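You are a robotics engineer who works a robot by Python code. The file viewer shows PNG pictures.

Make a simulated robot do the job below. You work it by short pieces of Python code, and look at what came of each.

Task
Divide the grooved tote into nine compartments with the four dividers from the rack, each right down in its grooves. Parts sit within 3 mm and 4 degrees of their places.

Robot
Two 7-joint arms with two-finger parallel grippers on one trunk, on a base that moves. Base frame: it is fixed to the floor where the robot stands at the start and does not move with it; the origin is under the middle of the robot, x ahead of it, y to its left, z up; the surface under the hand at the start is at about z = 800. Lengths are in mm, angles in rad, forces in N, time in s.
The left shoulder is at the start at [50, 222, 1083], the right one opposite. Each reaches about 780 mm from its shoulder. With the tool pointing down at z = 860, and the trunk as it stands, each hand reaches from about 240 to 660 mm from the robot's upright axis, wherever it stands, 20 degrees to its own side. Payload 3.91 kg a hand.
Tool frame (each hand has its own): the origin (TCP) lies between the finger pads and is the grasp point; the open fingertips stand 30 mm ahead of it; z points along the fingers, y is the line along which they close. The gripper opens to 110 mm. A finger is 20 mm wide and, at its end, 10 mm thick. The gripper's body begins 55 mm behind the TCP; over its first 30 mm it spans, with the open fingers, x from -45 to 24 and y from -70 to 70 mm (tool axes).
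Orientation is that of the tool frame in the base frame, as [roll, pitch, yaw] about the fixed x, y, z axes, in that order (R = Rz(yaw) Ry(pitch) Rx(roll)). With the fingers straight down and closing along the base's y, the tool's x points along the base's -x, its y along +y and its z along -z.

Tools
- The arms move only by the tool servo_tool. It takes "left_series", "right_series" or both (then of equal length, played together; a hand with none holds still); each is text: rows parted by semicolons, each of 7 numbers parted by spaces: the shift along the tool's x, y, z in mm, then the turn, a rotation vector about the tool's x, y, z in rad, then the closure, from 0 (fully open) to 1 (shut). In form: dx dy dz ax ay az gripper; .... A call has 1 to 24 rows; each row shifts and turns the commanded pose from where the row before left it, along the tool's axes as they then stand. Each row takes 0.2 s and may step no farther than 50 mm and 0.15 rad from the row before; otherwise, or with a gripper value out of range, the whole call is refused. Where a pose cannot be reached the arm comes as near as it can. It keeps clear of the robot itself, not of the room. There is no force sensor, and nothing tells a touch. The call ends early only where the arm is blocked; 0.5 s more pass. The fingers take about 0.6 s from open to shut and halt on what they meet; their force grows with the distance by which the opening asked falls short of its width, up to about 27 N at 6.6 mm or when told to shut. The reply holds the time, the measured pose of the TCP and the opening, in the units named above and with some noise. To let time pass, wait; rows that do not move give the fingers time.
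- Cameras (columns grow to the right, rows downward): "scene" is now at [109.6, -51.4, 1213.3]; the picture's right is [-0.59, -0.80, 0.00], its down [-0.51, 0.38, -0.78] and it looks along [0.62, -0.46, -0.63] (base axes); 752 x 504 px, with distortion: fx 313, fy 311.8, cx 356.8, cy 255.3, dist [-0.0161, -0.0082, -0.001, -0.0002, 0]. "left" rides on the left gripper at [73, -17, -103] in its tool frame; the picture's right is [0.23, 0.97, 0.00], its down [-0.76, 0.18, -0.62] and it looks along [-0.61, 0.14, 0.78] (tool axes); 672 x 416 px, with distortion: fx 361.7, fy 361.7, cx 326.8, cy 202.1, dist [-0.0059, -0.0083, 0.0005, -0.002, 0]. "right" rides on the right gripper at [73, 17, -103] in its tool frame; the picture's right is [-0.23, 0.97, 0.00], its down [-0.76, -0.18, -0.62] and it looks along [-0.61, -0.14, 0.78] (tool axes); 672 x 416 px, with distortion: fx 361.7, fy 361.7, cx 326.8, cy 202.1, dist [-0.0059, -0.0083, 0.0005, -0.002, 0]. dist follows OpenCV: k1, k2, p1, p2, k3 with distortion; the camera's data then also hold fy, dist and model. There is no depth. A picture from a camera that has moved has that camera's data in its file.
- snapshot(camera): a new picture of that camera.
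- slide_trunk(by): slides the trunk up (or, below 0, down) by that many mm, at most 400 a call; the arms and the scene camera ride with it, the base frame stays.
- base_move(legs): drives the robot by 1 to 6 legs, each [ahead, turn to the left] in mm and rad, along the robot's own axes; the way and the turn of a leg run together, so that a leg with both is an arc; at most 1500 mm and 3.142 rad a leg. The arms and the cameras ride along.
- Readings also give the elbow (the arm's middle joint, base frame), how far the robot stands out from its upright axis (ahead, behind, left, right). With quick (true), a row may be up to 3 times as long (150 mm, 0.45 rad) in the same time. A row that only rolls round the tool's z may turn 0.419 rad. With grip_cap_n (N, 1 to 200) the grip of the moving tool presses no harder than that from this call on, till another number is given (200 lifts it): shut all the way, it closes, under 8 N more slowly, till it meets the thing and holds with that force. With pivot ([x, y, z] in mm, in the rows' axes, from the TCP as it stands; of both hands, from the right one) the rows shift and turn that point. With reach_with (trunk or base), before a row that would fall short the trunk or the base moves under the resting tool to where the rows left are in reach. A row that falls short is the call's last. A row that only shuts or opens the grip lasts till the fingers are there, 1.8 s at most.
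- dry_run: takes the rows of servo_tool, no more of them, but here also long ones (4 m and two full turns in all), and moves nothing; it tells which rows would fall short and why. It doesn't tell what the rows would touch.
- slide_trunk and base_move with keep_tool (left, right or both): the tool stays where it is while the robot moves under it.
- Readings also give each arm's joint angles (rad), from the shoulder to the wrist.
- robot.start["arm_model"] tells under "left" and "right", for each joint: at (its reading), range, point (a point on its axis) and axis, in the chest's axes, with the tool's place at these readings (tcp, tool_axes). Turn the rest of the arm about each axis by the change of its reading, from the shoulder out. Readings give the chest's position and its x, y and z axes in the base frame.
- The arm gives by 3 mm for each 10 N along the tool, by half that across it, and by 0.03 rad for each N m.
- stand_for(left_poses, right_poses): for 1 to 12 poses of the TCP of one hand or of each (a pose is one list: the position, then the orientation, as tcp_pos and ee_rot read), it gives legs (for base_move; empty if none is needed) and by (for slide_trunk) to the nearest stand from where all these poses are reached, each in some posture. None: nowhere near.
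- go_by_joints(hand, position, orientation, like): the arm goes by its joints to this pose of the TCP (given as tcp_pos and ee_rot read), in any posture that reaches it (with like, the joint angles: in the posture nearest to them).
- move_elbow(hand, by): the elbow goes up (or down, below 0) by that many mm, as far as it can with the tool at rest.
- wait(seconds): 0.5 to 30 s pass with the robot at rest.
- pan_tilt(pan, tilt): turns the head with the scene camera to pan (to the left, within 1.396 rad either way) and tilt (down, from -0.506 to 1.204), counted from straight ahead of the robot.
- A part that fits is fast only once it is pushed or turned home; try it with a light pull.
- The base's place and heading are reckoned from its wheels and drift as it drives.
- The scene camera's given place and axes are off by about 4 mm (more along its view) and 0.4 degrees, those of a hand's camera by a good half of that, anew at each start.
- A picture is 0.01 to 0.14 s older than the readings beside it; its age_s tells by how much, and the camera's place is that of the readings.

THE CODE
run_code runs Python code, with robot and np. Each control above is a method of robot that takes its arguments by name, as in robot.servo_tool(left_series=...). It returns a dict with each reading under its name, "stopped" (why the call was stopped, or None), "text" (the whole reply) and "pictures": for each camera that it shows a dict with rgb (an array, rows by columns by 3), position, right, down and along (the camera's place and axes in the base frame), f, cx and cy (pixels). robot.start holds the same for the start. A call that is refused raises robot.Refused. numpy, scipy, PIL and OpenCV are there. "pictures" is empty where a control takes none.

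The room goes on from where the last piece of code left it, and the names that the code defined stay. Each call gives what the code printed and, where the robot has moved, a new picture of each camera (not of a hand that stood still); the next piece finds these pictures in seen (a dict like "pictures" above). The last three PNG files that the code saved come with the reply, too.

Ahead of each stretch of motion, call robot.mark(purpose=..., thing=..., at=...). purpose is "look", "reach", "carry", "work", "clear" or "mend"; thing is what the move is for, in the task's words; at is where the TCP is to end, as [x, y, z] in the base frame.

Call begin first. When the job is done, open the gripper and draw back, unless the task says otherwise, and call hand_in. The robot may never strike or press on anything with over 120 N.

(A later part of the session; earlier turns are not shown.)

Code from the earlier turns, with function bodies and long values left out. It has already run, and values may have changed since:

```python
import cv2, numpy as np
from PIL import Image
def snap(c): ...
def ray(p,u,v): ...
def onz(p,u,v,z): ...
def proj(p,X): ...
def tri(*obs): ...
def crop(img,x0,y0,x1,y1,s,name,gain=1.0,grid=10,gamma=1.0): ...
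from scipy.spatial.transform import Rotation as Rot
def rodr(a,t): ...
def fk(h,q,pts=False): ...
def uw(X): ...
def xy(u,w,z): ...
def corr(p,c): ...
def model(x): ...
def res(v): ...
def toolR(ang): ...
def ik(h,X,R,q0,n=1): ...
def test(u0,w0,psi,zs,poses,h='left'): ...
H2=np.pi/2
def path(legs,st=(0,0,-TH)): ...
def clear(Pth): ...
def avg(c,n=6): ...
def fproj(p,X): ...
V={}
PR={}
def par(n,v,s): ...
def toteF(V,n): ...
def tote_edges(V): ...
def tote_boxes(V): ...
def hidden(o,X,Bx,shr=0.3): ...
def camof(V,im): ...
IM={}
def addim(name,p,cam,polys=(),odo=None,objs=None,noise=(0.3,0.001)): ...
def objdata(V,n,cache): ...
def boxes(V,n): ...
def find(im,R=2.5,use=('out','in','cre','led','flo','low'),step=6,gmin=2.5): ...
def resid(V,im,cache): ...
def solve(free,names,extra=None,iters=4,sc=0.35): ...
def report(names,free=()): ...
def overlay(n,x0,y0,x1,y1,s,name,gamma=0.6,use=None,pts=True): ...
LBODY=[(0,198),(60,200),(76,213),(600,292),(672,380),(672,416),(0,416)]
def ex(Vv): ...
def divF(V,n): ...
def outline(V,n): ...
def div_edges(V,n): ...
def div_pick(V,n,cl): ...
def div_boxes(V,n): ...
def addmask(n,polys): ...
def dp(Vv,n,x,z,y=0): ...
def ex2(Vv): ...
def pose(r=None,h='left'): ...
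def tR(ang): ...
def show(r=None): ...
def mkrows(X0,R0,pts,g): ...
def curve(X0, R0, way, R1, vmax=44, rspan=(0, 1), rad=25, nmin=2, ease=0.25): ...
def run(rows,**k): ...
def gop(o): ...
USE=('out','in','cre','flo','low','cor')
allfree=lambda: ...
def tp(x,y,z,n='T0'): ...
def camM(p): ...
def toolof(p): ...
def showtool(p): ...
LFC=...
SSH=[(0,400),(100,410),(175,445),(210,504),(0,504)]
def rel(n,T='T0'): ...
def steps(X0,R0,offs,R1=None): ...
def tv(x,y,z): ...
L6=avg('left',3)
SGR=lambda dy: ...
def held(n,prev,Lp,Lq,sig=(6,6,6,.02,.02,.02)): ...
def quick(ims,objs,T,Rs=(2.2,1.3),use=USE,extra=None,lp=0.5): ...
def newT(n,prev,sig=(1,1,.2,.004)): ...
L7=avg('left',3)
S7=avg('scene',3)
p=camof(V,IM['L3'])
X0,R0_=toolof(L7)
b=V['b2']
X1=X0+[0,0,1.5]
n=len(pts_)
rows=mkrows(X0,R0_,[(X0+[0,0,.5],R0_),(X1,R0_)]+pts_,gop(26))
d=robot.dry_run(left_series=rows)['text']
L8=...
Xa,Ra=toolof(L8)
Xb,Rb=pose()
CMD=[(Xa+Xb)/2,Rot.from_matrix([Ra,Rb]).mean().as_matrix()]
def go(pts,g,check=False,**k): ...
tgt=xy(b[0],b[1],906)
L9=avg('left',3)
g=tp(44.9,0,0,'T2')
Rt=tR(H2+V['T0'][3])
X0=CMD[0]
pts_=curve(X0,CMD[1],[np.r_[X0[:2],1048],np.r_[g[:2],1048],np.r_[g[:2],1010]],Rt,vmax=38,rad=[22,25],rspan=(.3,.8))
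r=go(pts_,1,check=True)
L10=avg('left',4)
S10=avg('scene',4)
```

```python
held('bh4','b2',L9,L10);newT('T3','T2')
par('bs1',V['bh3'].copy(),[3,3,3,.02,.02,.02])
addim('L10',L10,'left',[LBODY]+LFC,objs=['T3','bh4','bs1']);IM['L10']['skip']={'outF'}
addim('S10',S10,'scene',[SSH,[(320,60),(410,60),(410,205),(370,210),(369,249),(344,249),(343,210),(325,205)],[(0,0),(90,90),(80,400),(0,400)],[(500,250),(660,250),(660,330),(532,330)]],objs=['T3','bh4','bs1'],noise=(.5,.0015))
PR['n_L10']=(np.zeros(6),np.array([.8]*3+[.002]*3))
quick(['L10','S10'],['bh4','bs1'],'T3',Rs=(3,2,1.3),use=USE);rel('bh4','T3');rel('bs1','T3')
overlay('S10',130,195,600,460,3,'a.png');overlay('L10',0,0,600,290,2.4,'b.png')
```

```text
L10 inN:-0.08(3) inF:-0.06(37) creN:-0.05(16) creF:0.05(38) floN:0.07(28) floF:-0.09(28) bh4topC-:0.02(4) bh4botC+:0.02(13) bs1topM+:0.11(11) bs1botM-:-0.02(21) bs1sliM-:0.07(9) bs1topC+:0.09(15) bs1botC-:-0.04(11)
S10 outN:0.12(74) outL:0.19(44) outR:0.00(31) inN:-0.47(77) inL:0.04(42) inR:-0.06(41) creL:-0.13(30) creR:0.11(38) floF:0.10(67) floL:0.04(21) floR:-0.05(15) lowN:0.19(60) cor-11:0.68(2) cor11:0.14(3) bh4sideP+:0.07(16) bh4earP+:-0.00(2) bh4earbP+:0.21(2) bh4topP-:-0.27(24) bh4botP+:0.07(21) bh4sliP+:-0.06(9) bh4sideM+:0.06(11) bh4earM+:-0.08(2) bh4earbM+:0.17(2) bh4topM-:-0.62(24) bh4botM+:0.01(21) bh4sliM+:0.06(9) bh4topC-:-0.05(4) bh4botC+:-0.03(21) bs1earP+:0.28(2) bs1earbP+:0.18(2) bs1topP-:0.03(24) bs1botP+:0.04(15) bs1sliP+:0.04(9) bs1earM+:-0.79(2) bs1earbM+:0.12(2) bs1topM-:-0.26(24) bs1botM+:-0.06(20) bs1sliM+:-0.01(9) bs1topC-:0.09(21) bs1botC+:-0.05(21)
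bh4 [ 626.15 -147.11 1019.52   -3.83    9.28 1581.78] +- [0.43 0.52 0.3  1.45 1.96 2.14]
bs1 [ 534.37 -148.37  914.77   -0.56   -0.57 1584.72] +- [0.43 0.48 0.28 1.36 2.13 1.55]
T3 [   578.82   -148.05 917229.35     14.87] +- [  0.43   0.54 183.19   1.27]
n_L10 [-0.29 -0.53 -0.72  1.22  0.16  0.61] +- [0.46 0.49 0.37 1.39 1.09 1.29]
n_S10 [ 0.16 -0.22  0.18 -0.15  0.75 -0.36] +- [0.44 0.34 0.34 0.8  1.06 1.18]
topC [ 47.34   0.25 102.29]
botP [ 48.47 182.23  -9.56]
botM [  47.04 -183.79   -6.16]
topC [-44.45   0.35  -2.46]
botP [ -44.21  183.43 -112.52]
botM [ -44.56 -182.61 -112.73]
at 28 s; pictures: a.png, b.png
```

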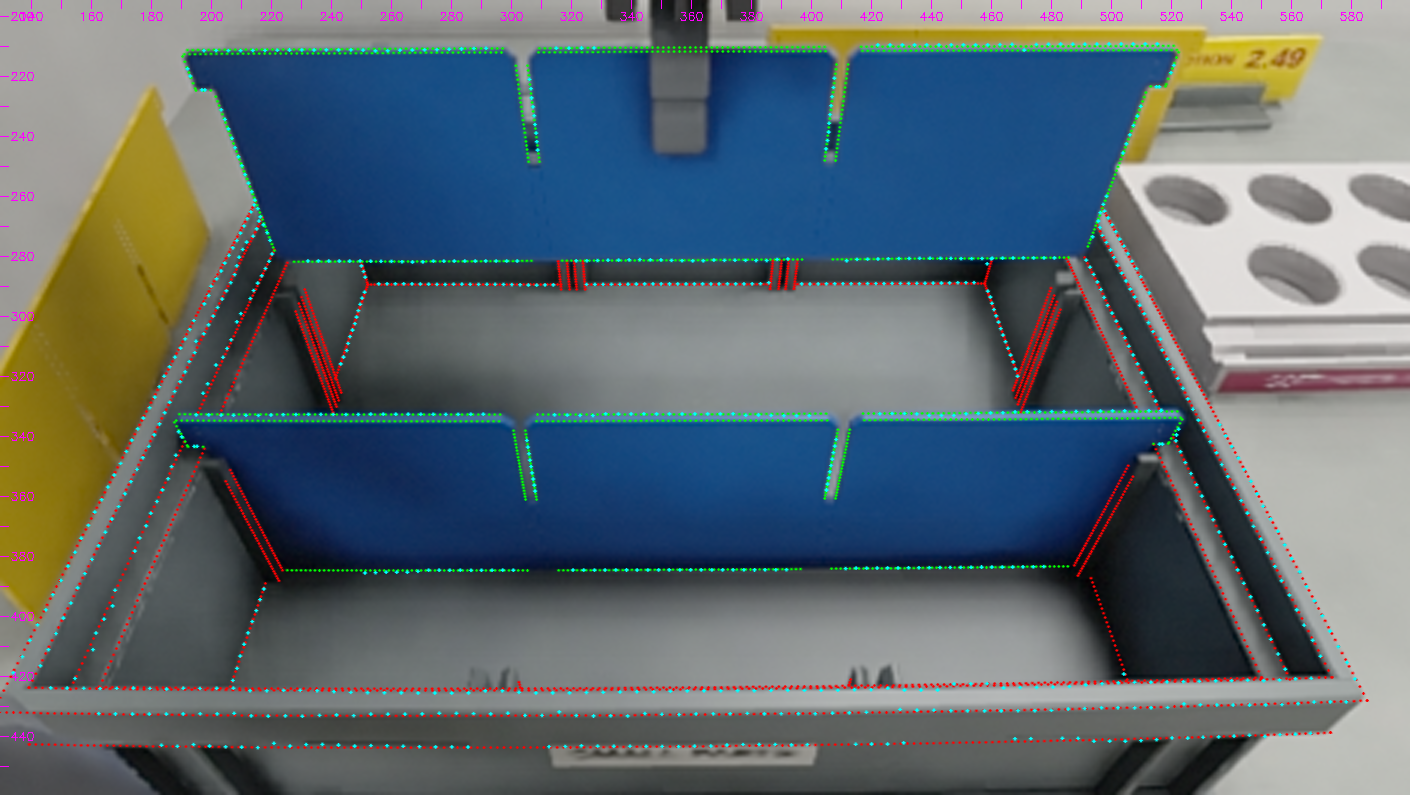

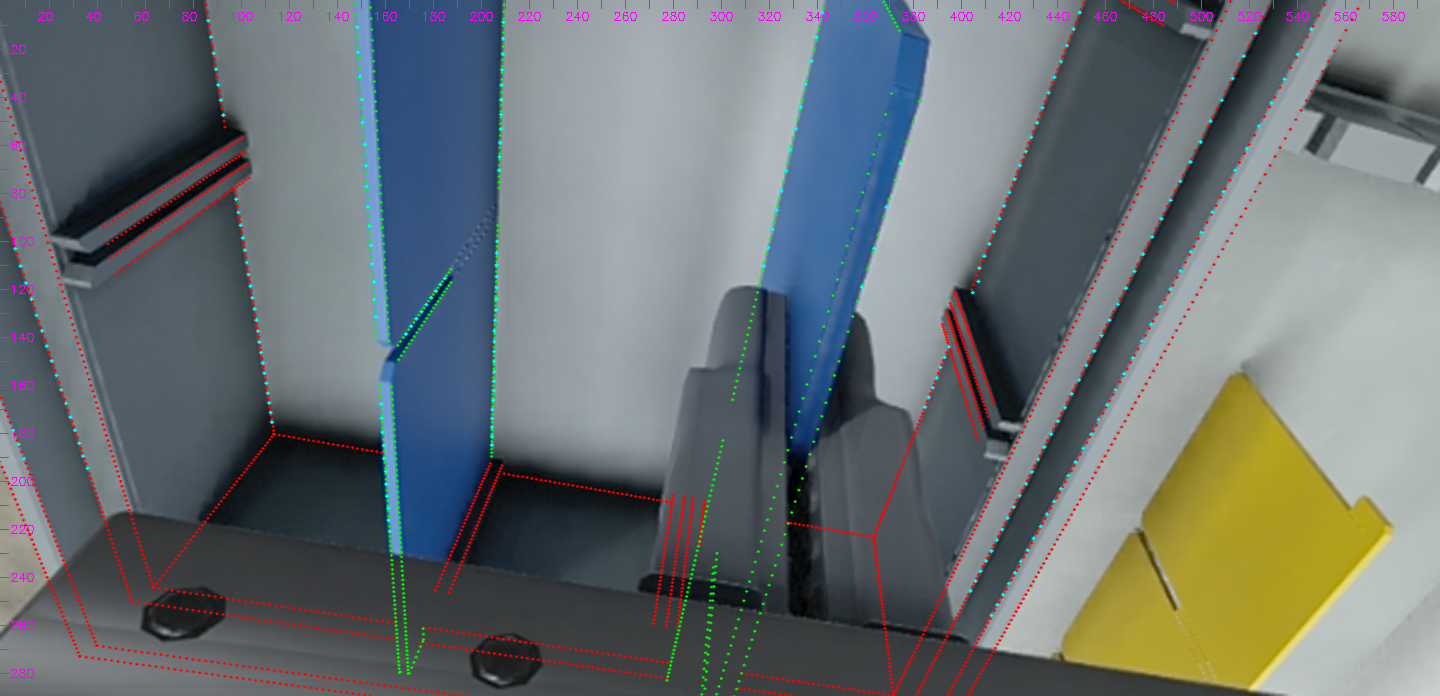

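```python
def correction(n,T,x,y,yaw):
    o,Rm=toteF(V,T);c,Rd=divF(V,n);Rt=Rm@Rot.from_euler('z',yaw).as_matrix()
    dR=Rt@Rd.T;mid=c+Rd@[0,0,-V['Hd'][0]*.7];l=Rm.T@(mid-o)
    return mid,Rm@np.array([x-l[0],y-l[1],0]),dR,(Rm.T@(c-o))[2]
def corrected(n,T,x,y,yaw,Lp,k=1.0,kr=1.0):
    mid,d,dR,ztop=correction(n,T,x,y,yaw);X,R=toolof(Lp)
    rv=Rot.from_matrix(dR).as_rotvec()*kr;dR=Rot.from_rotvec(rv).as_matrix()
    dX=dR@(X-mid)+mid-X+d*k;dX[2]=0
    print('shift',uw(dX),'turn mrad',uw(rv)*1e3,'top',ztop)
    return CMD[0]+dX,dR@CMD[1],ztop
X1,R1,zt_=corrected('bh4','T3',44.9,0.2,H2,L10,k=.65,kr=.8)
r=go([(X1+[0,0,z],R1) for z in(-3,-8,-13,-18,-23,-30,-38)],1);L11=avg('left',3);S11=avg('scene',3);showtool(L11)
held('bh5','bh4',L10,L11);newT('T4','T3')
addim('L11',L11,'left',[LBODY]+LFC,objs=['T4','bh5','bs1']);IM['L11']['skip']={'outF'};PR['n_L11']=(np.zeros(6),np.array([.8]*3+[.002]*3))
addim('S11',S11,'scene',[SSH,[(320,60),(410,60),(410,235),(370,240),(369,275),(344,275),(343,240),(325,235)],[(0,0),(90,90),(80,400),(0,400)],[(505,250),(660,250),(660,330),(532,330)]],objs=['T4','bh5','bs1'],noise=(.5,.0015))
quick(['L11','S11'],['bh5','bs1'],'T4',Rs=(2.5,1.3));rel('bh5','T4')
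def duo(img,boxA,boxB,s,name,gain=1.5,gamma=.55):
    f=lambda b:cv2.resize(img[b[1]:b[3],b[0]:b[2]].astype(np.float32),None,fx=s,fy=s,interpolation=cv2.INTER_CUBIC)
    Image.fromarray((255*np.clip(np.hstack([f(boxA),f(boxB)])/255*gain,0,1)**gamma).astype(np.uint8)).save(name)
duo(S11['rgb'],(200,270,270,340),(445,270,515,340),9,'a.png')
```

```text
shift [-1.58 -0.08  0.  ] turn mrad [7.38 3.16 3.09] top 102.29429894223108
t 29.6 stopped None uw [ 623.59 -145.88  973.1 ] ang 1.5820 tilt(mrad) u 1.7 w -13.0 open 2.7 elbow [ 629.65  144.43 1138.  ] q [1.918, 0.984, -1.676, 2.079, 1.824, -1.628, 0.101] chest [135.0, -188.2, 1078.6]
cmd [ 622.53 -146.95  972.  ]
tool [ 622.93 -145.59  972.57] ang 1.5829 tilt(mrad) u 4.4 w -12.1
L11 inF:-0.01(32) creF:0.01(36) floN:-0.04(29) floF:-0.02(29) floR:-0.09(16) bh5topC-:0.08(4) bh5botC+:0.13(13) bs1topM+:0.16(4) bs1botM-:-0.13(21) bs1topC+:0.02(17) bs1botC-:0.11(12)
S11 outN:0.20(76) outF:0.28(36) outL:0.17(24) outR:-1.05(18) inN:-0.28(77) inF:-0.03(32) inL:0.09(11) inR:0.35(10) creL:0.70(11) creR:-0.05(36) floL:0.42(4) floR:-0.88(5) lowN:0.19(61) bh5sideP+:0.18(11) bh5topP-:-0.02(2) bh5sliP+:0.46(9) bh5sideM+:-0.35(8) bh5earM+:-0.01(2) bh5botM+:0.09(17) bh5sliM+:0.16(9) bh5topC-:0.06(2) bh5botC+:0.42(16) bs1earbP+:-0.10(2) bs1topP-:0.25(24) bs1botP+:-0.21(13) bs1sliP+:-0.05(9) bs1earbM+:1.00(2) bs1topM-:-0.07(24) bs1botM+:0.05(21) bs1topC-:0.03(21) bs1botC+:-0.06(21)
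bh5 [ 622.35 -146.32  981.71   -9.71   16.92 1572.97] +- [0.46 0.62 0.43 2.06 3.51 3.3 ]
bs1 [ 534.54 -148.15  914.51    0.01    1.13 1579.71] +- [0.43 0.55 0.31 1.43 2.21 1.63]
T4 [   579.14   -148.11 917218.54     10.75] +- [  0.44   0.55 184.82   1.35]
n_L11 [-0.08  0.84 -0.25 -0.24 -0.54 -0.28] +- [0.51 0.53 0.43 1.32 1.3  1.39]
n_S11 [-0.22  0.21  0.03 -0.01 -1.27 -0.44] +- [0.44 0.36 0.36 0.85 1.09 1.18]
topC [43.23  1.33 64.49]
botP [ 45.85 182.45 -48.75]
botM [  42.71 -183.53  -42.56]
at 30 s; pictures: scene, left, a.png
```

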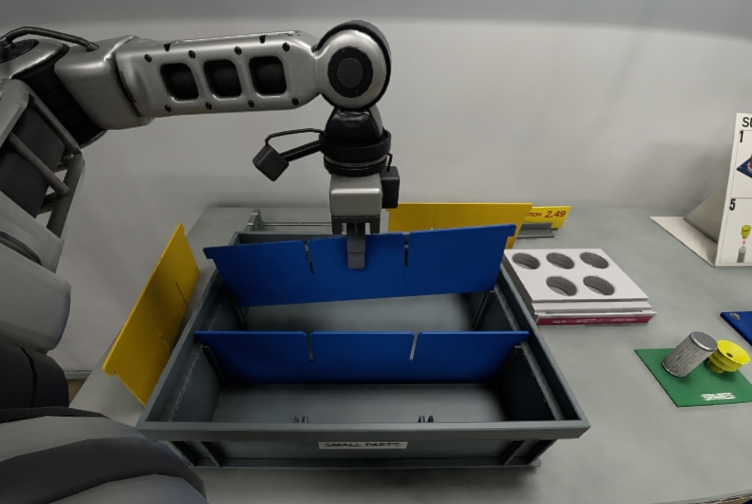

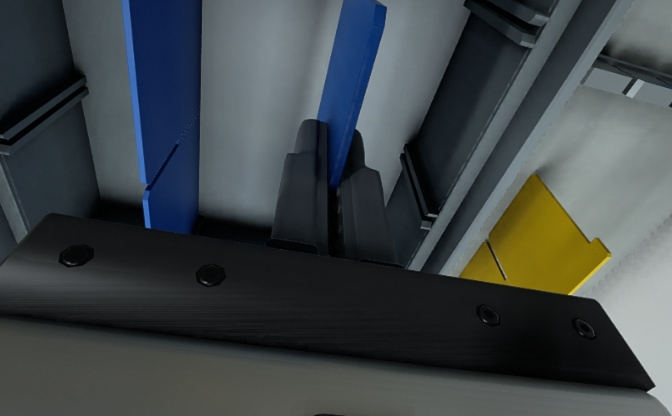

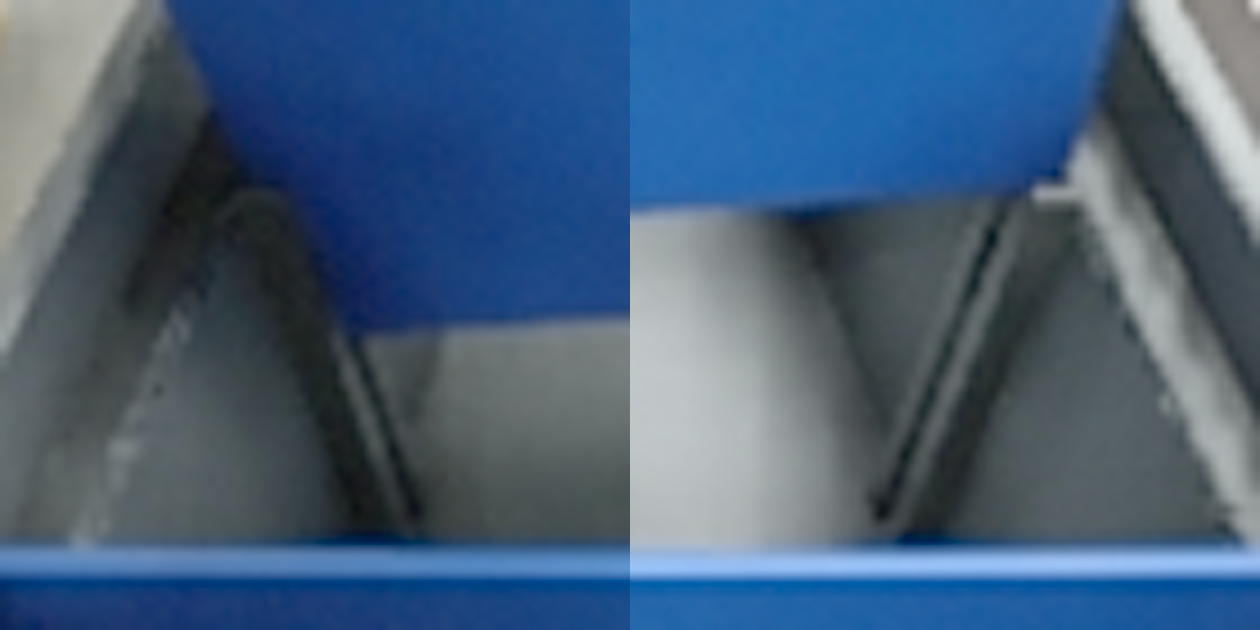

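```python
par('T4',V['T3']+[0,-6.5,0,-.003],[4,4,.2,.02]);par('bs1',V['bs1']+[0,-6.5,0,0,0,0],[4,4,3,.02,.02,.02])
par('bh5',[623,-146,985,0,.105,1.583],[5,5,5,.02,.05,.02])
V['n_L11'][:]=0;V['n_S11'][:]=0
crop(S11['rgb'],190,210,540,350,4,'b.png',gamma=.6)
overlay('S11',130,195,600,460,3,'a.png',pts=False)
```

```text
at 30 s; pictures: b.png, a.png
```

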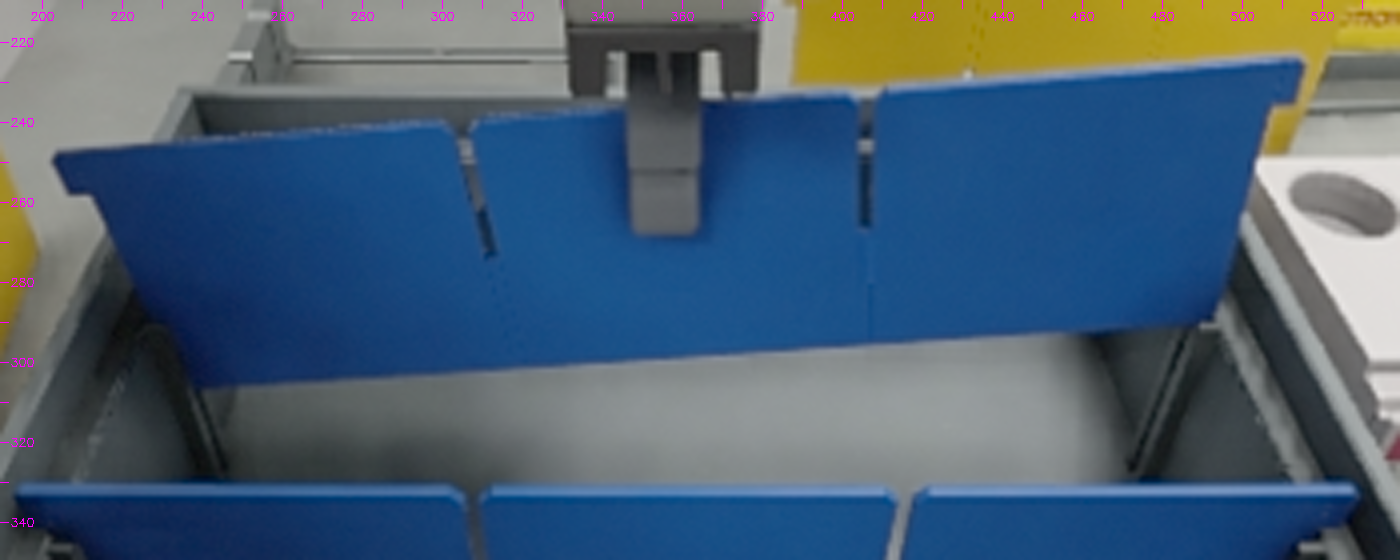

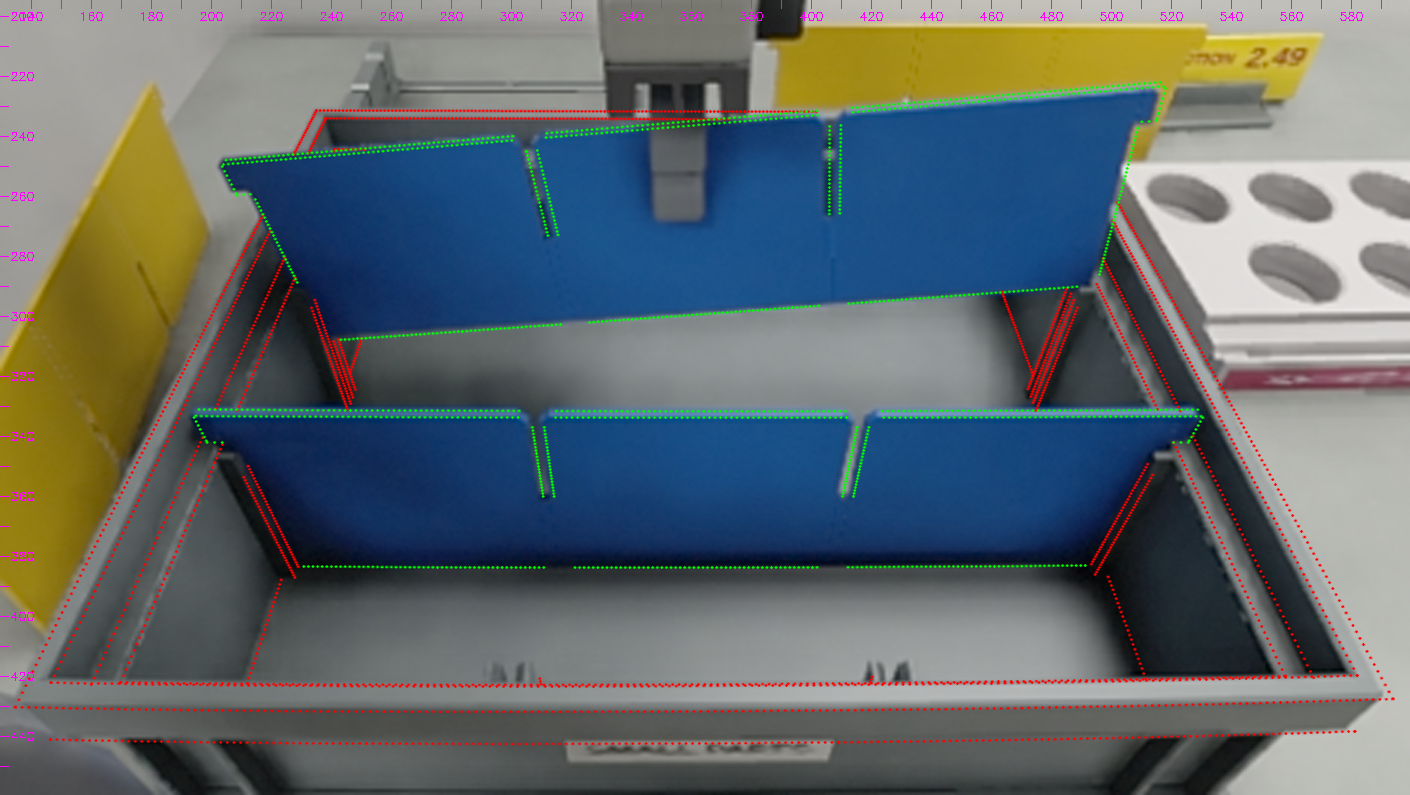

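```python
quick(['L11','S11'],['bh5','bs1'],'T4',Rs=(3,2,1.3));rel('bh5','T4');rel('bs1','T4')
overlay('S11',455,255,530,335,12,'a.png',pts=False)
crop(S11['rgb'],455,255,530,335,12,'b.png',gamma=.6)
crop(S10['rgb'],455,255,530,335,12,'c.png',gamma=.6)
```

```text
L11 inF:-0.01(32) creF:-0.01(35) floN:-0.05(30) floF:-0.06(27) floR:-1.19(2) bh5topC-:-0.02(4) bh5botC+:0.05(13) bs1topM+:0.23(2) bs1botM-:-0.16(21) bs1sliM-:0.10(9) bs1topC+:0.01(18) bs1botC-:0.07(14)
S11 outN:0.24(77) outF:0.45(26) outL:0.16(48) outR:0.03(27) inN:-0.27(77) inF:-0.00(26) inL:0.07(43) inR:-0.12(33) creL:-0.14(25) creR:0.13(38) floL:0.02(13) floR:-0.07(10) lowN:0.23(62) bh5sideP+:0.02(10) bh5earP+:-0.17(2) bh5earbP+:-0.10(2) bh5topP-:0.09(24) bh5botP+:0.01(21) bh5sliP+:-0.01(9) bh5sideM+:0.08(13) bh5earM+:0.02(2) bh5earbM+:0.21(2) bh5topM-:-0.16(24) bh5botM+:0.08(21) bh5sliM+:0.04(9) bh5topC-:0.42(2) bh5botC+:-0.04(21) bs1earbP+:0.40(2) bs1topP-:0.25(24) bs1botP+:-0.16(14) bs1sliP+:0.13(9) bs1earM+:-0.37(2) bs1earbM+:-0.19(2) bs1topM-:0.01(24) bs1botM+:0.10(20) bs1sliM+:0.07(9) bs1topC-:-0.06(21) bs1botC+:-0.07(21)
bh5 [ 622.79 -144.52  985.39   -5.34  100.13 1580.88] +- [0.46 0.58 0.32 1.51 2.14 2.25]
bs1 [ 534.78 -153.54  914.68    0.43    2.18 1579.36] +- [0.46 0.54 0.28 1.34 2.2  1.62]
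T4 [   579.33   -153.6  917193.36      9.79] +- [  0.48   0.61 183.21   1.36]
n_L11 [ 0.32  0.16 -0.89  0.29 -0.98  0.37] +- [0.49 0.5  0.41 1.37 1.16 1.32]
n_S11 [ 0.24  0.13 -0.01  0.29  0.68 -0.79] +- [0.45 0.35 0.36 0.79 1.13 1.19]
topC [43.54  8.65 68.2 ]
botP [ 44.08 179.75 -59.7 ]
botM [  44.19 -184.46  -23.11]
topC [-44.55   0.49  -2.52]
botP [ -44.37  183.27 -113.08]
botM [ -44.82 -182.77 -112.28]
at 30 s; pictures: a.png, b.png, c.png
```

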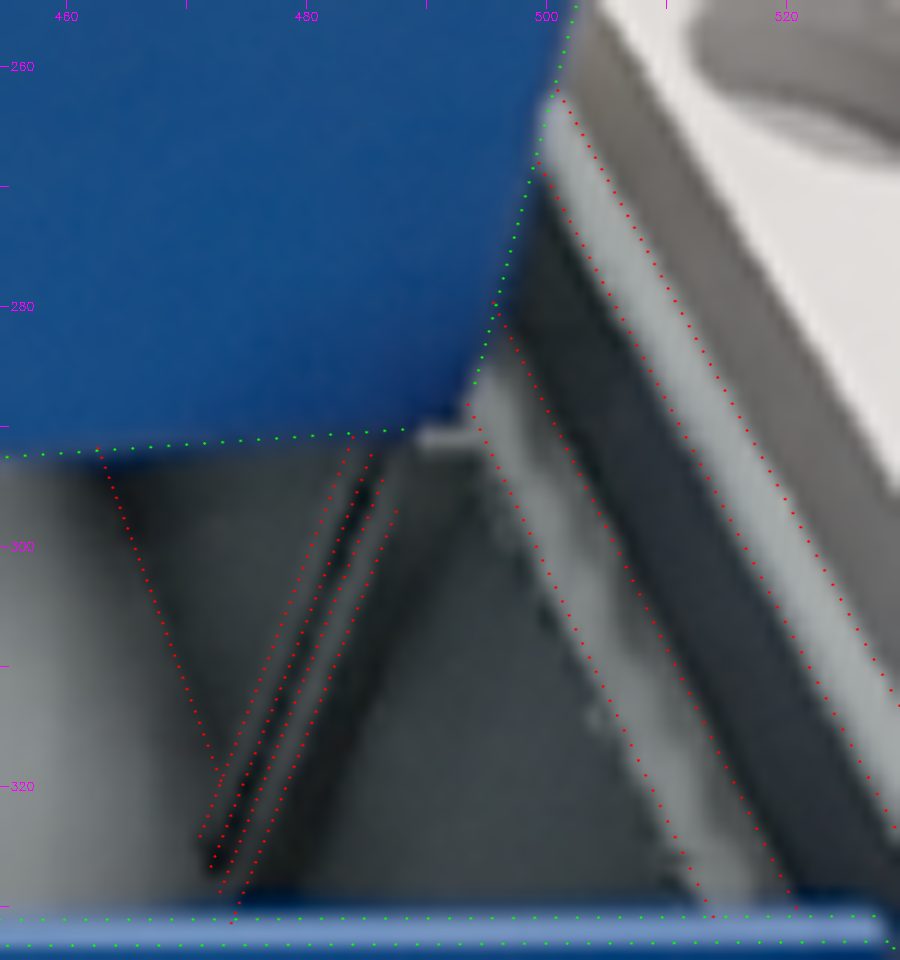

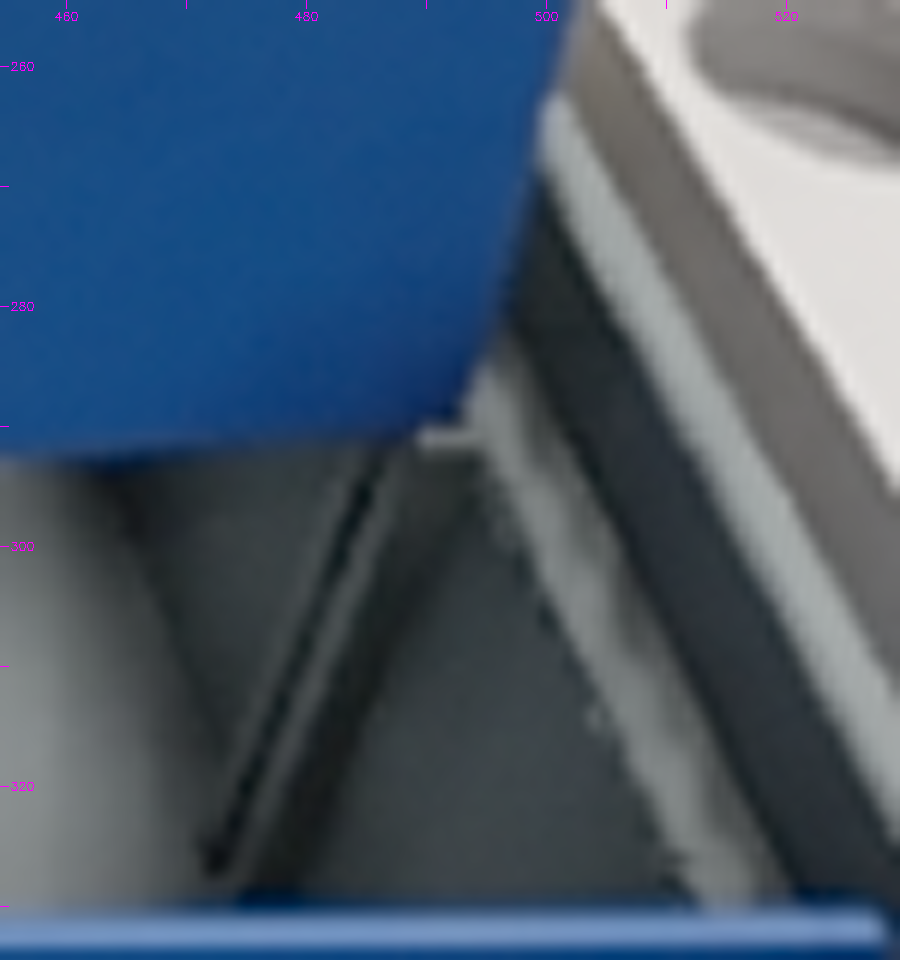

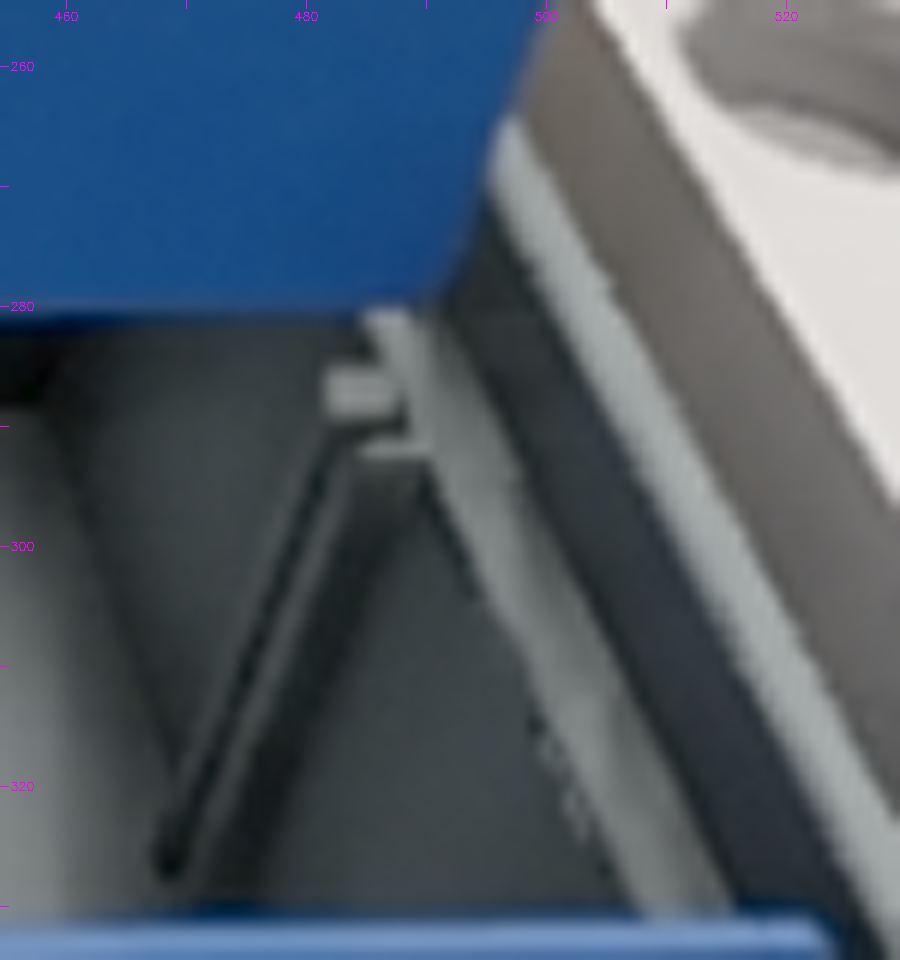

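```python
def target_tool(n,T,x,y,ztop,yaw,Lp):
    o,Rm=toteF(V,T);c,Rd=divF(V,n);Rt=Rm@Rot.from_euler('z',yaw).as_matrix();ct=o+Rm@[x,y,ztop]
    X,R=toolof(Lp);dR=Rt@Rd.T
    return ct+dR@(X-c),dR@R
def blend(X0,R0,X1,R1,fs):
    rv=Rot.from_matrix(R0.T@R1).as_rotvec();return [(X0+(X1-X0)*f,R0@Rot.from_rotvec(rv*f).as_matrix()) for f in fs]
X1,R1=target_tool('bh5','T4',44.9,0.2,92,H2,L11);print(uw(X1),uw(X1-CMD[0]))
robot.mark(purpose="mend",thing="second long divider",at=list(X1))
r=go(blend(CMD[0],CMD[1],X1,R1,[.12,.32,.55,.76,.92,1,1]),1,check=True);L12=avg('left',3);S12=avg('scene',3);showtool(L12)
def measure(k,Lp,Sp,prev,Lprev,Tprev,new,Tn,others,gpoly,Rs=(3,2,1.3),skipL=('outF','outN')):
    held(new,prev,Lprev,Lp);newT(Tn,Tprev,(2,2,.2,.008))
    addim('L'+k,Lp,'left',[LBODY]+LFC,objs=[Tn,new]+others,noise=(.6,.0015));IM['L'+k]['skip']=set(skipL)
    addim('S'+k,Sp,'scene',[SSH,[(0,0),(90,90),(80,400),(0,400)]]+gpoly,objs=[Tn,new]+others,noise=(.5,.0015))
    quick(['L'+k,'S'+k],[new]+others,Tn,Rs=Rs);rel(new,Tn)
def gripmask(Sp,Lp):
    X,R=toolof(Lp);p=corr(Sp,V['c_scene']);out=[]
    for lo,hi in(((-12,-20,-55),(12,20,31)),((-28,-72,-130),(28,72,-53)),((-52,-40,-125),(-20,40,-55)),((-50,-50,-250),(50,50,-110)),((20,-42,-150),(105,10,-80))):
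        C=np.array([[a,b,c] for a in(lo[0],hi[0]) for b in(lo[1],hi[1]) for c in(lo[2],hi[2])])@R.T+X
        out.append(cv2.convexHull(np.clip(fproj(p,C),-2000,2000).astype(np.int32))[:,0].tolist())
    return out
measure('12',L12,S12,'bh5',L11,'T4','bh6','T5',['bs1'],gripmask(S12,L12))
overlay('S12',130,195,600,460,3,'a.png');duo(S12['rgb'],(200,255,270,325),(455,255,525,325),9,'b.png')
```

```text
[ 624.29 -152.74  996.33] [ 1.76 -5.79 24.33]
every row is in reach
t 31.3 stopped None uw [ 624.63 -153.11  996.4 ] ang 1.5820 tilt(mrad) u -1.5 w 82.9 open 2.8 elbow [ 633.02  117.16 1155.2 ] q [1.955, 0.883, -1.665, 1.986, 1.883, -1.74, 0.113] chest [135.0, -188.7, 1078.6]
cmd [ 624.29 -152.74  996.33]
tool [ 623.99 -152.38  993.92] ang 1.5836 tilt(mrad) u -0.4 w 82.8
L12 inF:-0.08(34) creN:-0.07(4) creF:0.01(37) floN:0.06(33) floF:-0.03(26) bh6topC-:0.01(4) bh6botC+:0.01(13) bs1topM+:0.18(5) bs1botM-:-0.21(21) bs1sliM-:-0.01(9) bs1topC+:0.16(17) bs1botC-:0.08(15)
S12 outN:0.19(76) outL:0.12(44) outR:0.01(44) inN:-0.26(77) inL:0.10(42) inR:-0.12(41) creL:-0.07(27) creR:0.05(38) floF:0.19(62) floL:-0.05(20) floR:-0.03(13) lowN:0.33(60) bh6sideP+:0.01(15) bh6earP+:0.04(2) bh6earbP+:-0.12(2) bh6topP-:0.03(24) bh6botP+:0.15(21) bh6sliP+:-0.02(9) bh6sideM+:0.04(16) bh6earM+:-0.09(2) bh6earbM+:-0.03(2) bh6topM-:-0.46(24) bh6botM+:0.23(21) bh6sliM+:0.05(9) bh6topC-:-0.05(3) bh6botC+:-0.07(21) bs1earP+:0.87(2) bs1earbP+:-0.03(2) bs1topP-:0.31(24) bs1botP+:-0.13(16) bs1sliP+:0.01(9) bs1earM+:-0.55(2) bs1earbM+:-0.10(2) bs1topM-:-0.04(24) bs1botM+:0.12(20) bs1sliM+:0.01(9) bs1topC-:0.10(21) bs1botC+:-0.12(21)
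bh6 [ 623.98 -153.43 1006.49   -2.75    6.25 1581.79] +- [0.41 0.53 0.3  1.4  2.02 2.15]
bs1 [ 534.5  -153.11  914.47    0.89    1.1  1580.4 ] +- [0.42 0.49 0.27 1.33 2.17 1.49]
T5 [   579.     -153.15 917113.16     10.99] +- [  0.43   0.56 180.17   1.27]
n_L12 [ 0.27  0.59 -0.78  0.48 -0.47  0.36] +- [0.42 0.43 0.33 1.19 0.97 1.14]
n_S12 [ 0.05  0.23 -0.01 -0.27  0.09 -0.89] +- [0.43 0.34 0.34 0.82 1.08 1.18]
topC [44.98 -0.77 89.38]
botP [ 45.28 181.56 -21.92]
botM [  45.28 -184.48  -19.63]
at 31 s; pictures: scene, left, a.png, b.png
```

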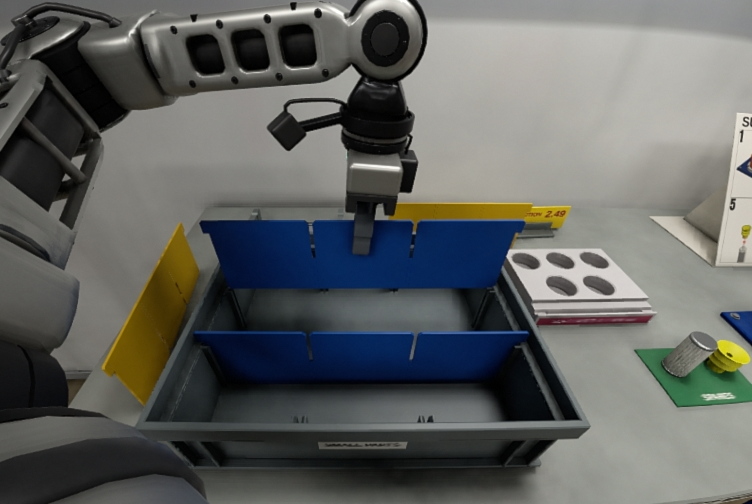

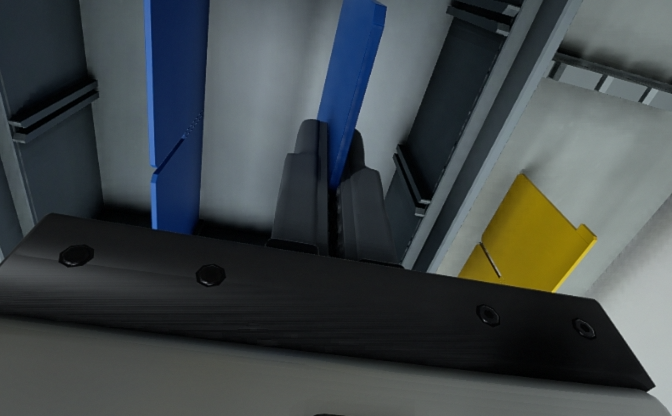

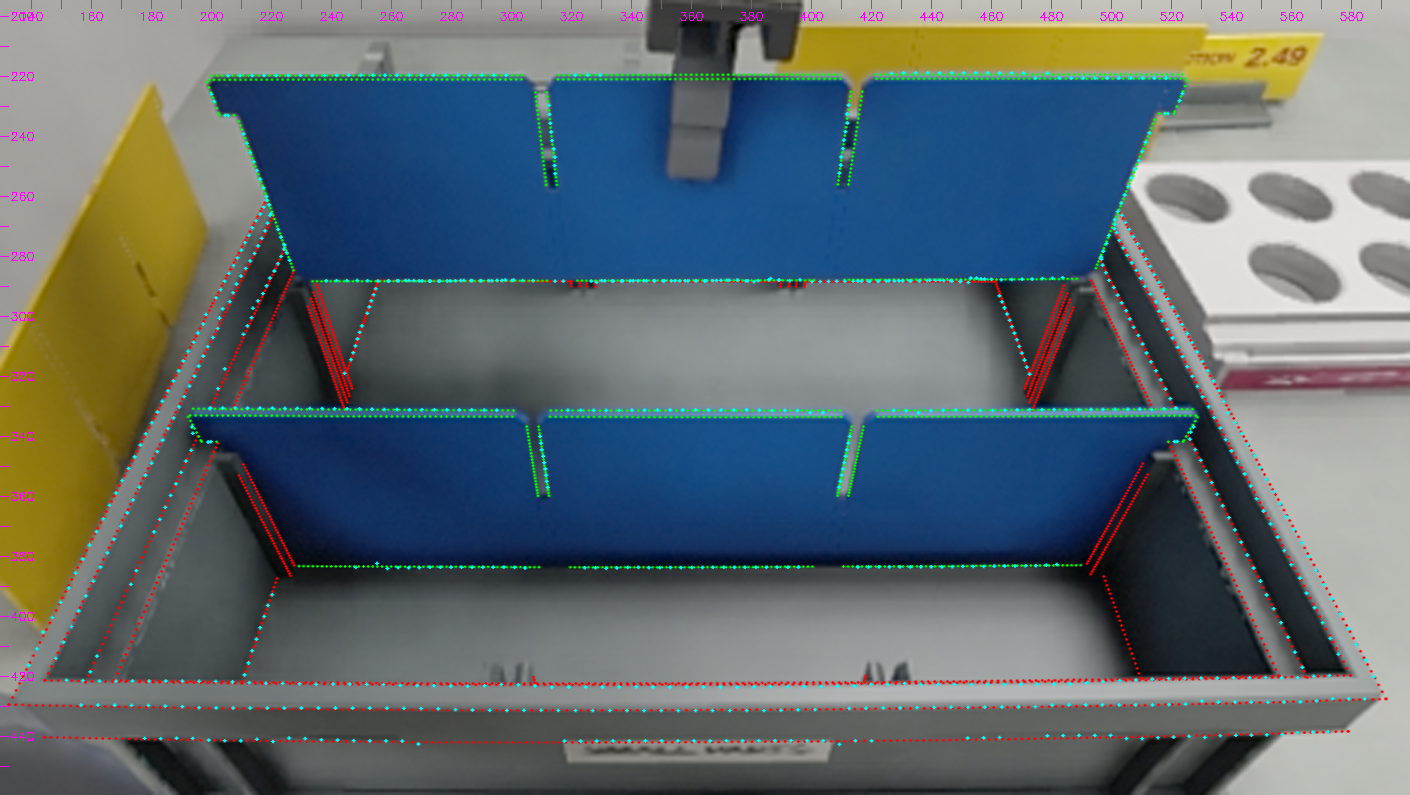

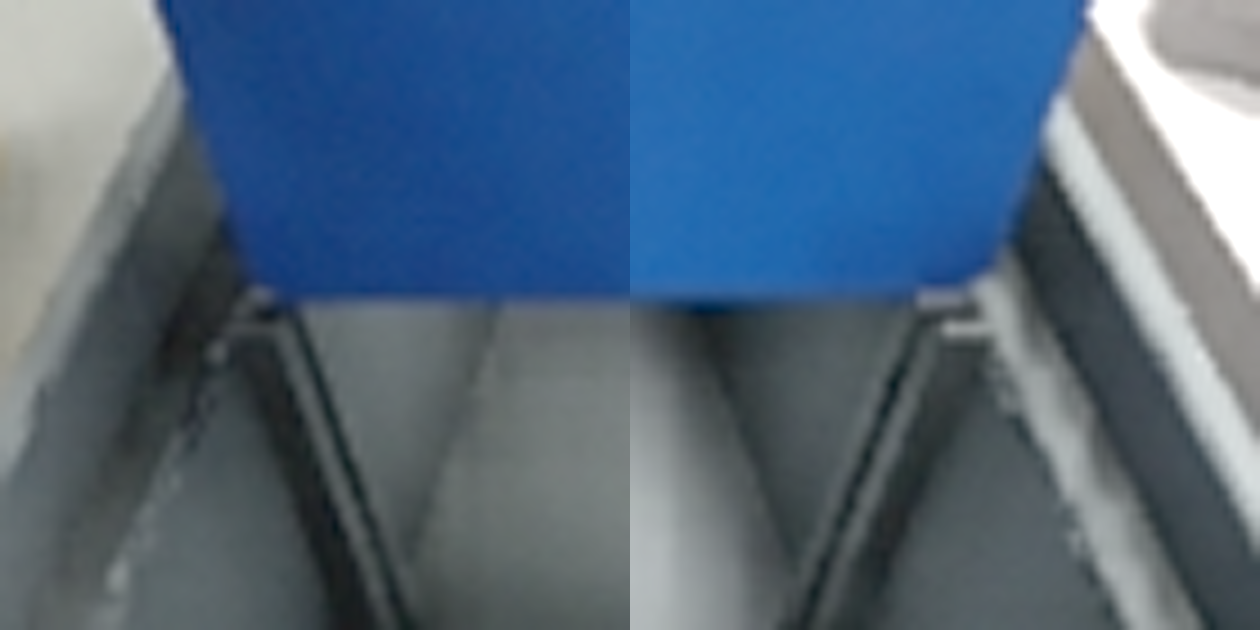

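```python
def nudge(n,T,x,y,yaw,Lp,k=1.,kr=1.):
    o,Rm=toteF(V,T);c,Rd=divF(V,n);zt=(Rm.T@(c-o))[2]
    Xt,Rt=target_tool(n,T,x,y,zt,yaw,Lp);X,R=toolof(Lp)
    d=(Xt-X)*k;d[2]=0;rv=Rot.from_matrix(Rt@R.T).as_rotvec()*kr
    print('shift',uw(d),'turn mrad',uw(rv)*1e3,'top',zt)
    return CMD[0]+d,Rot.from_rotvec(rv).as_matrix()@CMD[1],zt
X1,R1,zt_=nudge('bh6','T5',44.9,0.2,H2,L12)
robot.mark(purpose="carry",thing="second long divider",at=list(X1-[0,0,93]))
r=go([(X1+[0,0,z],R1) for z in(0,-2,-5,-8,-11,-14)],1);L13=avg('left',3);S13=avg('scene',3);showtool(L13)
measure('13',L13,S13,'bh6',L12,'T5','bh7','T6',['bs1'],gripmask(S13,L13))
duo(S13['rgb'],(200,255,270,325),(455,255,525,325),9,'b.png')
```

```text
shift [-0.13  1.05  0.  ] turn mrad [ 6.22  2.82 -0.01] top 89.3801446015591
t 33.0 stopped None uw [ 623.55 -152.57  982.1 ] ang 1.5820 tilt(mrad) u 1.5 w 93.9 open 2.8 elbow [ 634.66  117.38 1150.2 ] q [1.929, 0.888, -1.679, 2.005, 1.857, -1.723, 0.12] chest [135.0, -188.6, 1078.6]
cmd [ 624.17 -151.69  982.33]
tool [ 623.1  -151.92  980.05] ang 1.5832 tilt(mrad) u 1.0 w 93.7
L13 inF:-0.07(31) creF:-0.03(35) floN:0.08(32) floF:-0.06(25) bh7topC-:0.02(4) bh7botC+:-0.06(13) bs1topM+:0.20(2) bs1botM-:-0.15(21) bs1sliM-:0.04(9) bs1topC+:-0.03(17) bs1botC-:0.11(16)
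S13 outN:0.16(77) outL:0.08(44) outR:0.06(45) inN:-0.24(77) inL:0.03(40) inR:-0.10(41) creL:-0.10(27) creR:0.07(38) floL:-0.12(19) floR:-0.03(10) lowN:0.27(65) bh7sideP+:0.10(16) bh7earP+:-0.04(2) bh7earbP+:0.09(2) bh7topP-:-0.40(23) bh7botP+:0.35(21) bh7sliP+:-0.08(9) bh7sideM+:-0.00(16) bh7earM+:0.01(2) bh7earbM+:0.07(2) bh7topM-:-0.46(24) bh7botM+:0.11(21) bh7sliM+:-0.02(9) bh7topC-:-0.19(4) bh7botC+:0.11(21) bs1earbP+:-0.08(2) bs1topP-:0.27(24) bs1botP+:-0.15(15) bs1sliP+:0.07(9) bs1earM+:-0.53(2) bs1earbM+:-0.12(2) bs1topM-:-0.03(24) bs1botM+:0.11(20) bs1sliM+:0.07(9) bs1topC-:0.04(21) bs1botC+:-0.10(21)
bh7 [ 622.94 -152.2   993.21   -3.63    0.09 1580.95] +- [0.41 0.53 0.33 1.44 2.09 2.16]
bs1 [ 534.65 -153.48  914.45    0.88    0.81 1580.56] +- [0.43 0.49 0.28 1.32 2.2  1.51]
T6 [   579.21   -153.51 916984.03     10.78] +- [  0.44   0.57 180.34   1.27]
n_L13 [ 0.26  0.56 -1.4  -0.13 -1.14  0.38] +- [0.43 0.43 0.33 1.21 0.99 1.15]
n_S13 [ 0.24  0.25  0.05 -0.07  0.34 -1.02] +- [0.43 0.34 0.34 0.93 1.09 1.2 ]
topC [43.74  0.84 76.22]
botP [ 44.26 183.85 -33.95]
botM [  44.03 -182.19  -33.92]
at 33 s; pictures: scene, left, b.png
```

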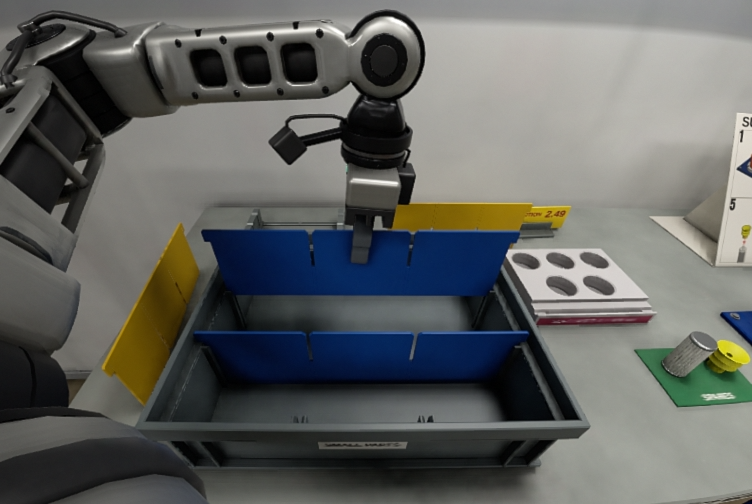

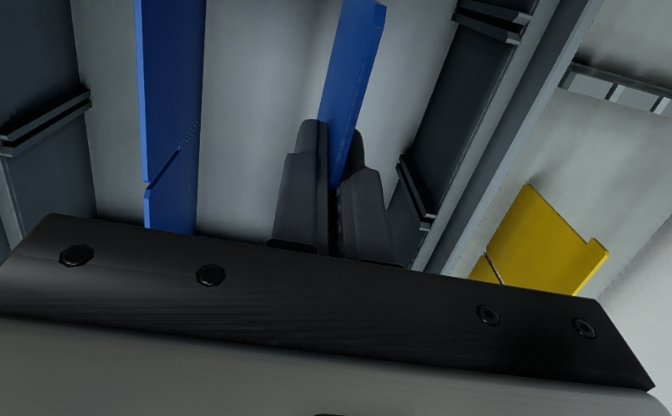

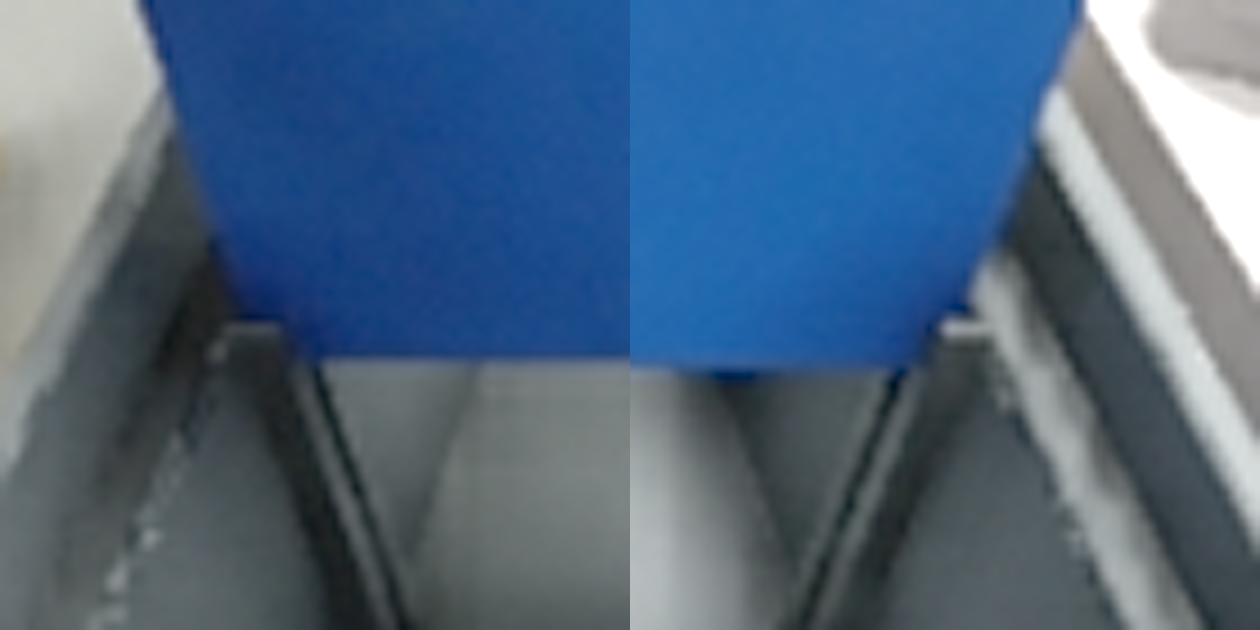

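```python
X1,R1,zt_=nudge('bh7','T6',44.9,0.3,H2,L13,k=.8,kr=.5)
r=go([(X1+[0,0,z],R1) for z in(-5,-14,-27,-42,-57,-69,-77,-81)],1);L14=avg('left',3);S14=avg('scene',3);showtool(L14)
measure('14',L14,S14,'bh7',L13,'T6','bh8','T7',['bs1'],gripmask(S14,L14))
overlay('S14',130,195,600,460,3,'a.png')
```

```text
shift [ 0.89 -0.42  0.  ] turn mrad [0.02 1.81 0.32] top 76.22262278770586
t 34.9 stopped None uw [ 623.93 -151.34  903.2 ] ang 1.5810 tilt(mrad) u -0.5 w 86.9 open 2.8 elbow [ 640.93  116.2  1116.2 ] q [1.792, 0.902, -1.782, 2.047, 1.691, -1.564, 0.131] chest [135.9, -186.6, 1078.0]
cmd [ 625.06 -152.11  901.33]
tool [ 624.87 -152.68  901.62] ang 1.5783 tilt(mrad) u -1.8 w 88.6
L14 inF:0.07(10) creF:-0.09(19) floN:0.02(8) floF:-0.14(27) bh8topC-:-0.03(5) bh8botC+:0.11(13) bs1botM-:-0.02(8) bs1topC+:-0.09(3) bs1botC-:0.11(17)
S14 outN:0.10(67) outF:0.10(28) outL:0.18(59) outR:0.04(60) inN:-0.36(77) inF:0.07(26) inL:0.08(57) inR:-0.10(57) creF:0.28(25) creL:0.03(33) creR:0.09(50) floL:-0.07(8) lowN:0.19(62) cor-11:0.30(13) cor11:0.05(13) bh8earP+:0.35(2) bh8topP-:-0.02(24) bh8botP+:-1.25(20) bh8sliP+:-0.05(9) bh8earM+:-0.09(2) bh8earbM+:0.46(2) bh8topM-:-0.28(24) bh8botM+:0.10(18) bh8sliM+:0.00(9) bh8topC-:0.27(4) bh8botC+:-1.25(21) bs1earbP+:-0.21(2) bs1topP-:0.16(24) bs1botP+:-0.85(15) bs1sliP+:-0.02(9) bs1earM+:-0.05(2) bs1earbM+:0.06(2) bs1topM-:-0.16(24) bs1botM+:0.96(19) bs1sliM+:0.05(9) bs1topC-:0.21(21) bs1botC+:-0.82(21)
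bh8 [ 624.68 -152.16  914.78    1.06    4.19 1577.2 ] +- [0.42 0.73 0.4  1.68 3.78 3.18]
bs1 [ 534.05 -153.01  915.69  -12.01    0.52 1578.99] +- [0.41 0.66 0.26 1.23 2.35 1.61]
T7 [   579.48   -153.04 916910.91      9.85] +- [  0.43   0.72 180.14   1.37]
n_L14 [ 0.06  0.63 -0.95 -0.34 -0.56 -0.5 ] +- [0.44 0.51 0.38 1.26 1.12 1.26]
n_S14 [ 0.06  0.31  0.2  -0.2   0.03  0.27] +- [0.48 0.35 0.34 0.74 1.2  1.13]
topC [45.21  0.43 -2.13]
botP [  45.72  182.99 -113.05]
botM [  44.46 -183.05 -111.52]
at 35 s; pictures: scene, left, a.png
```

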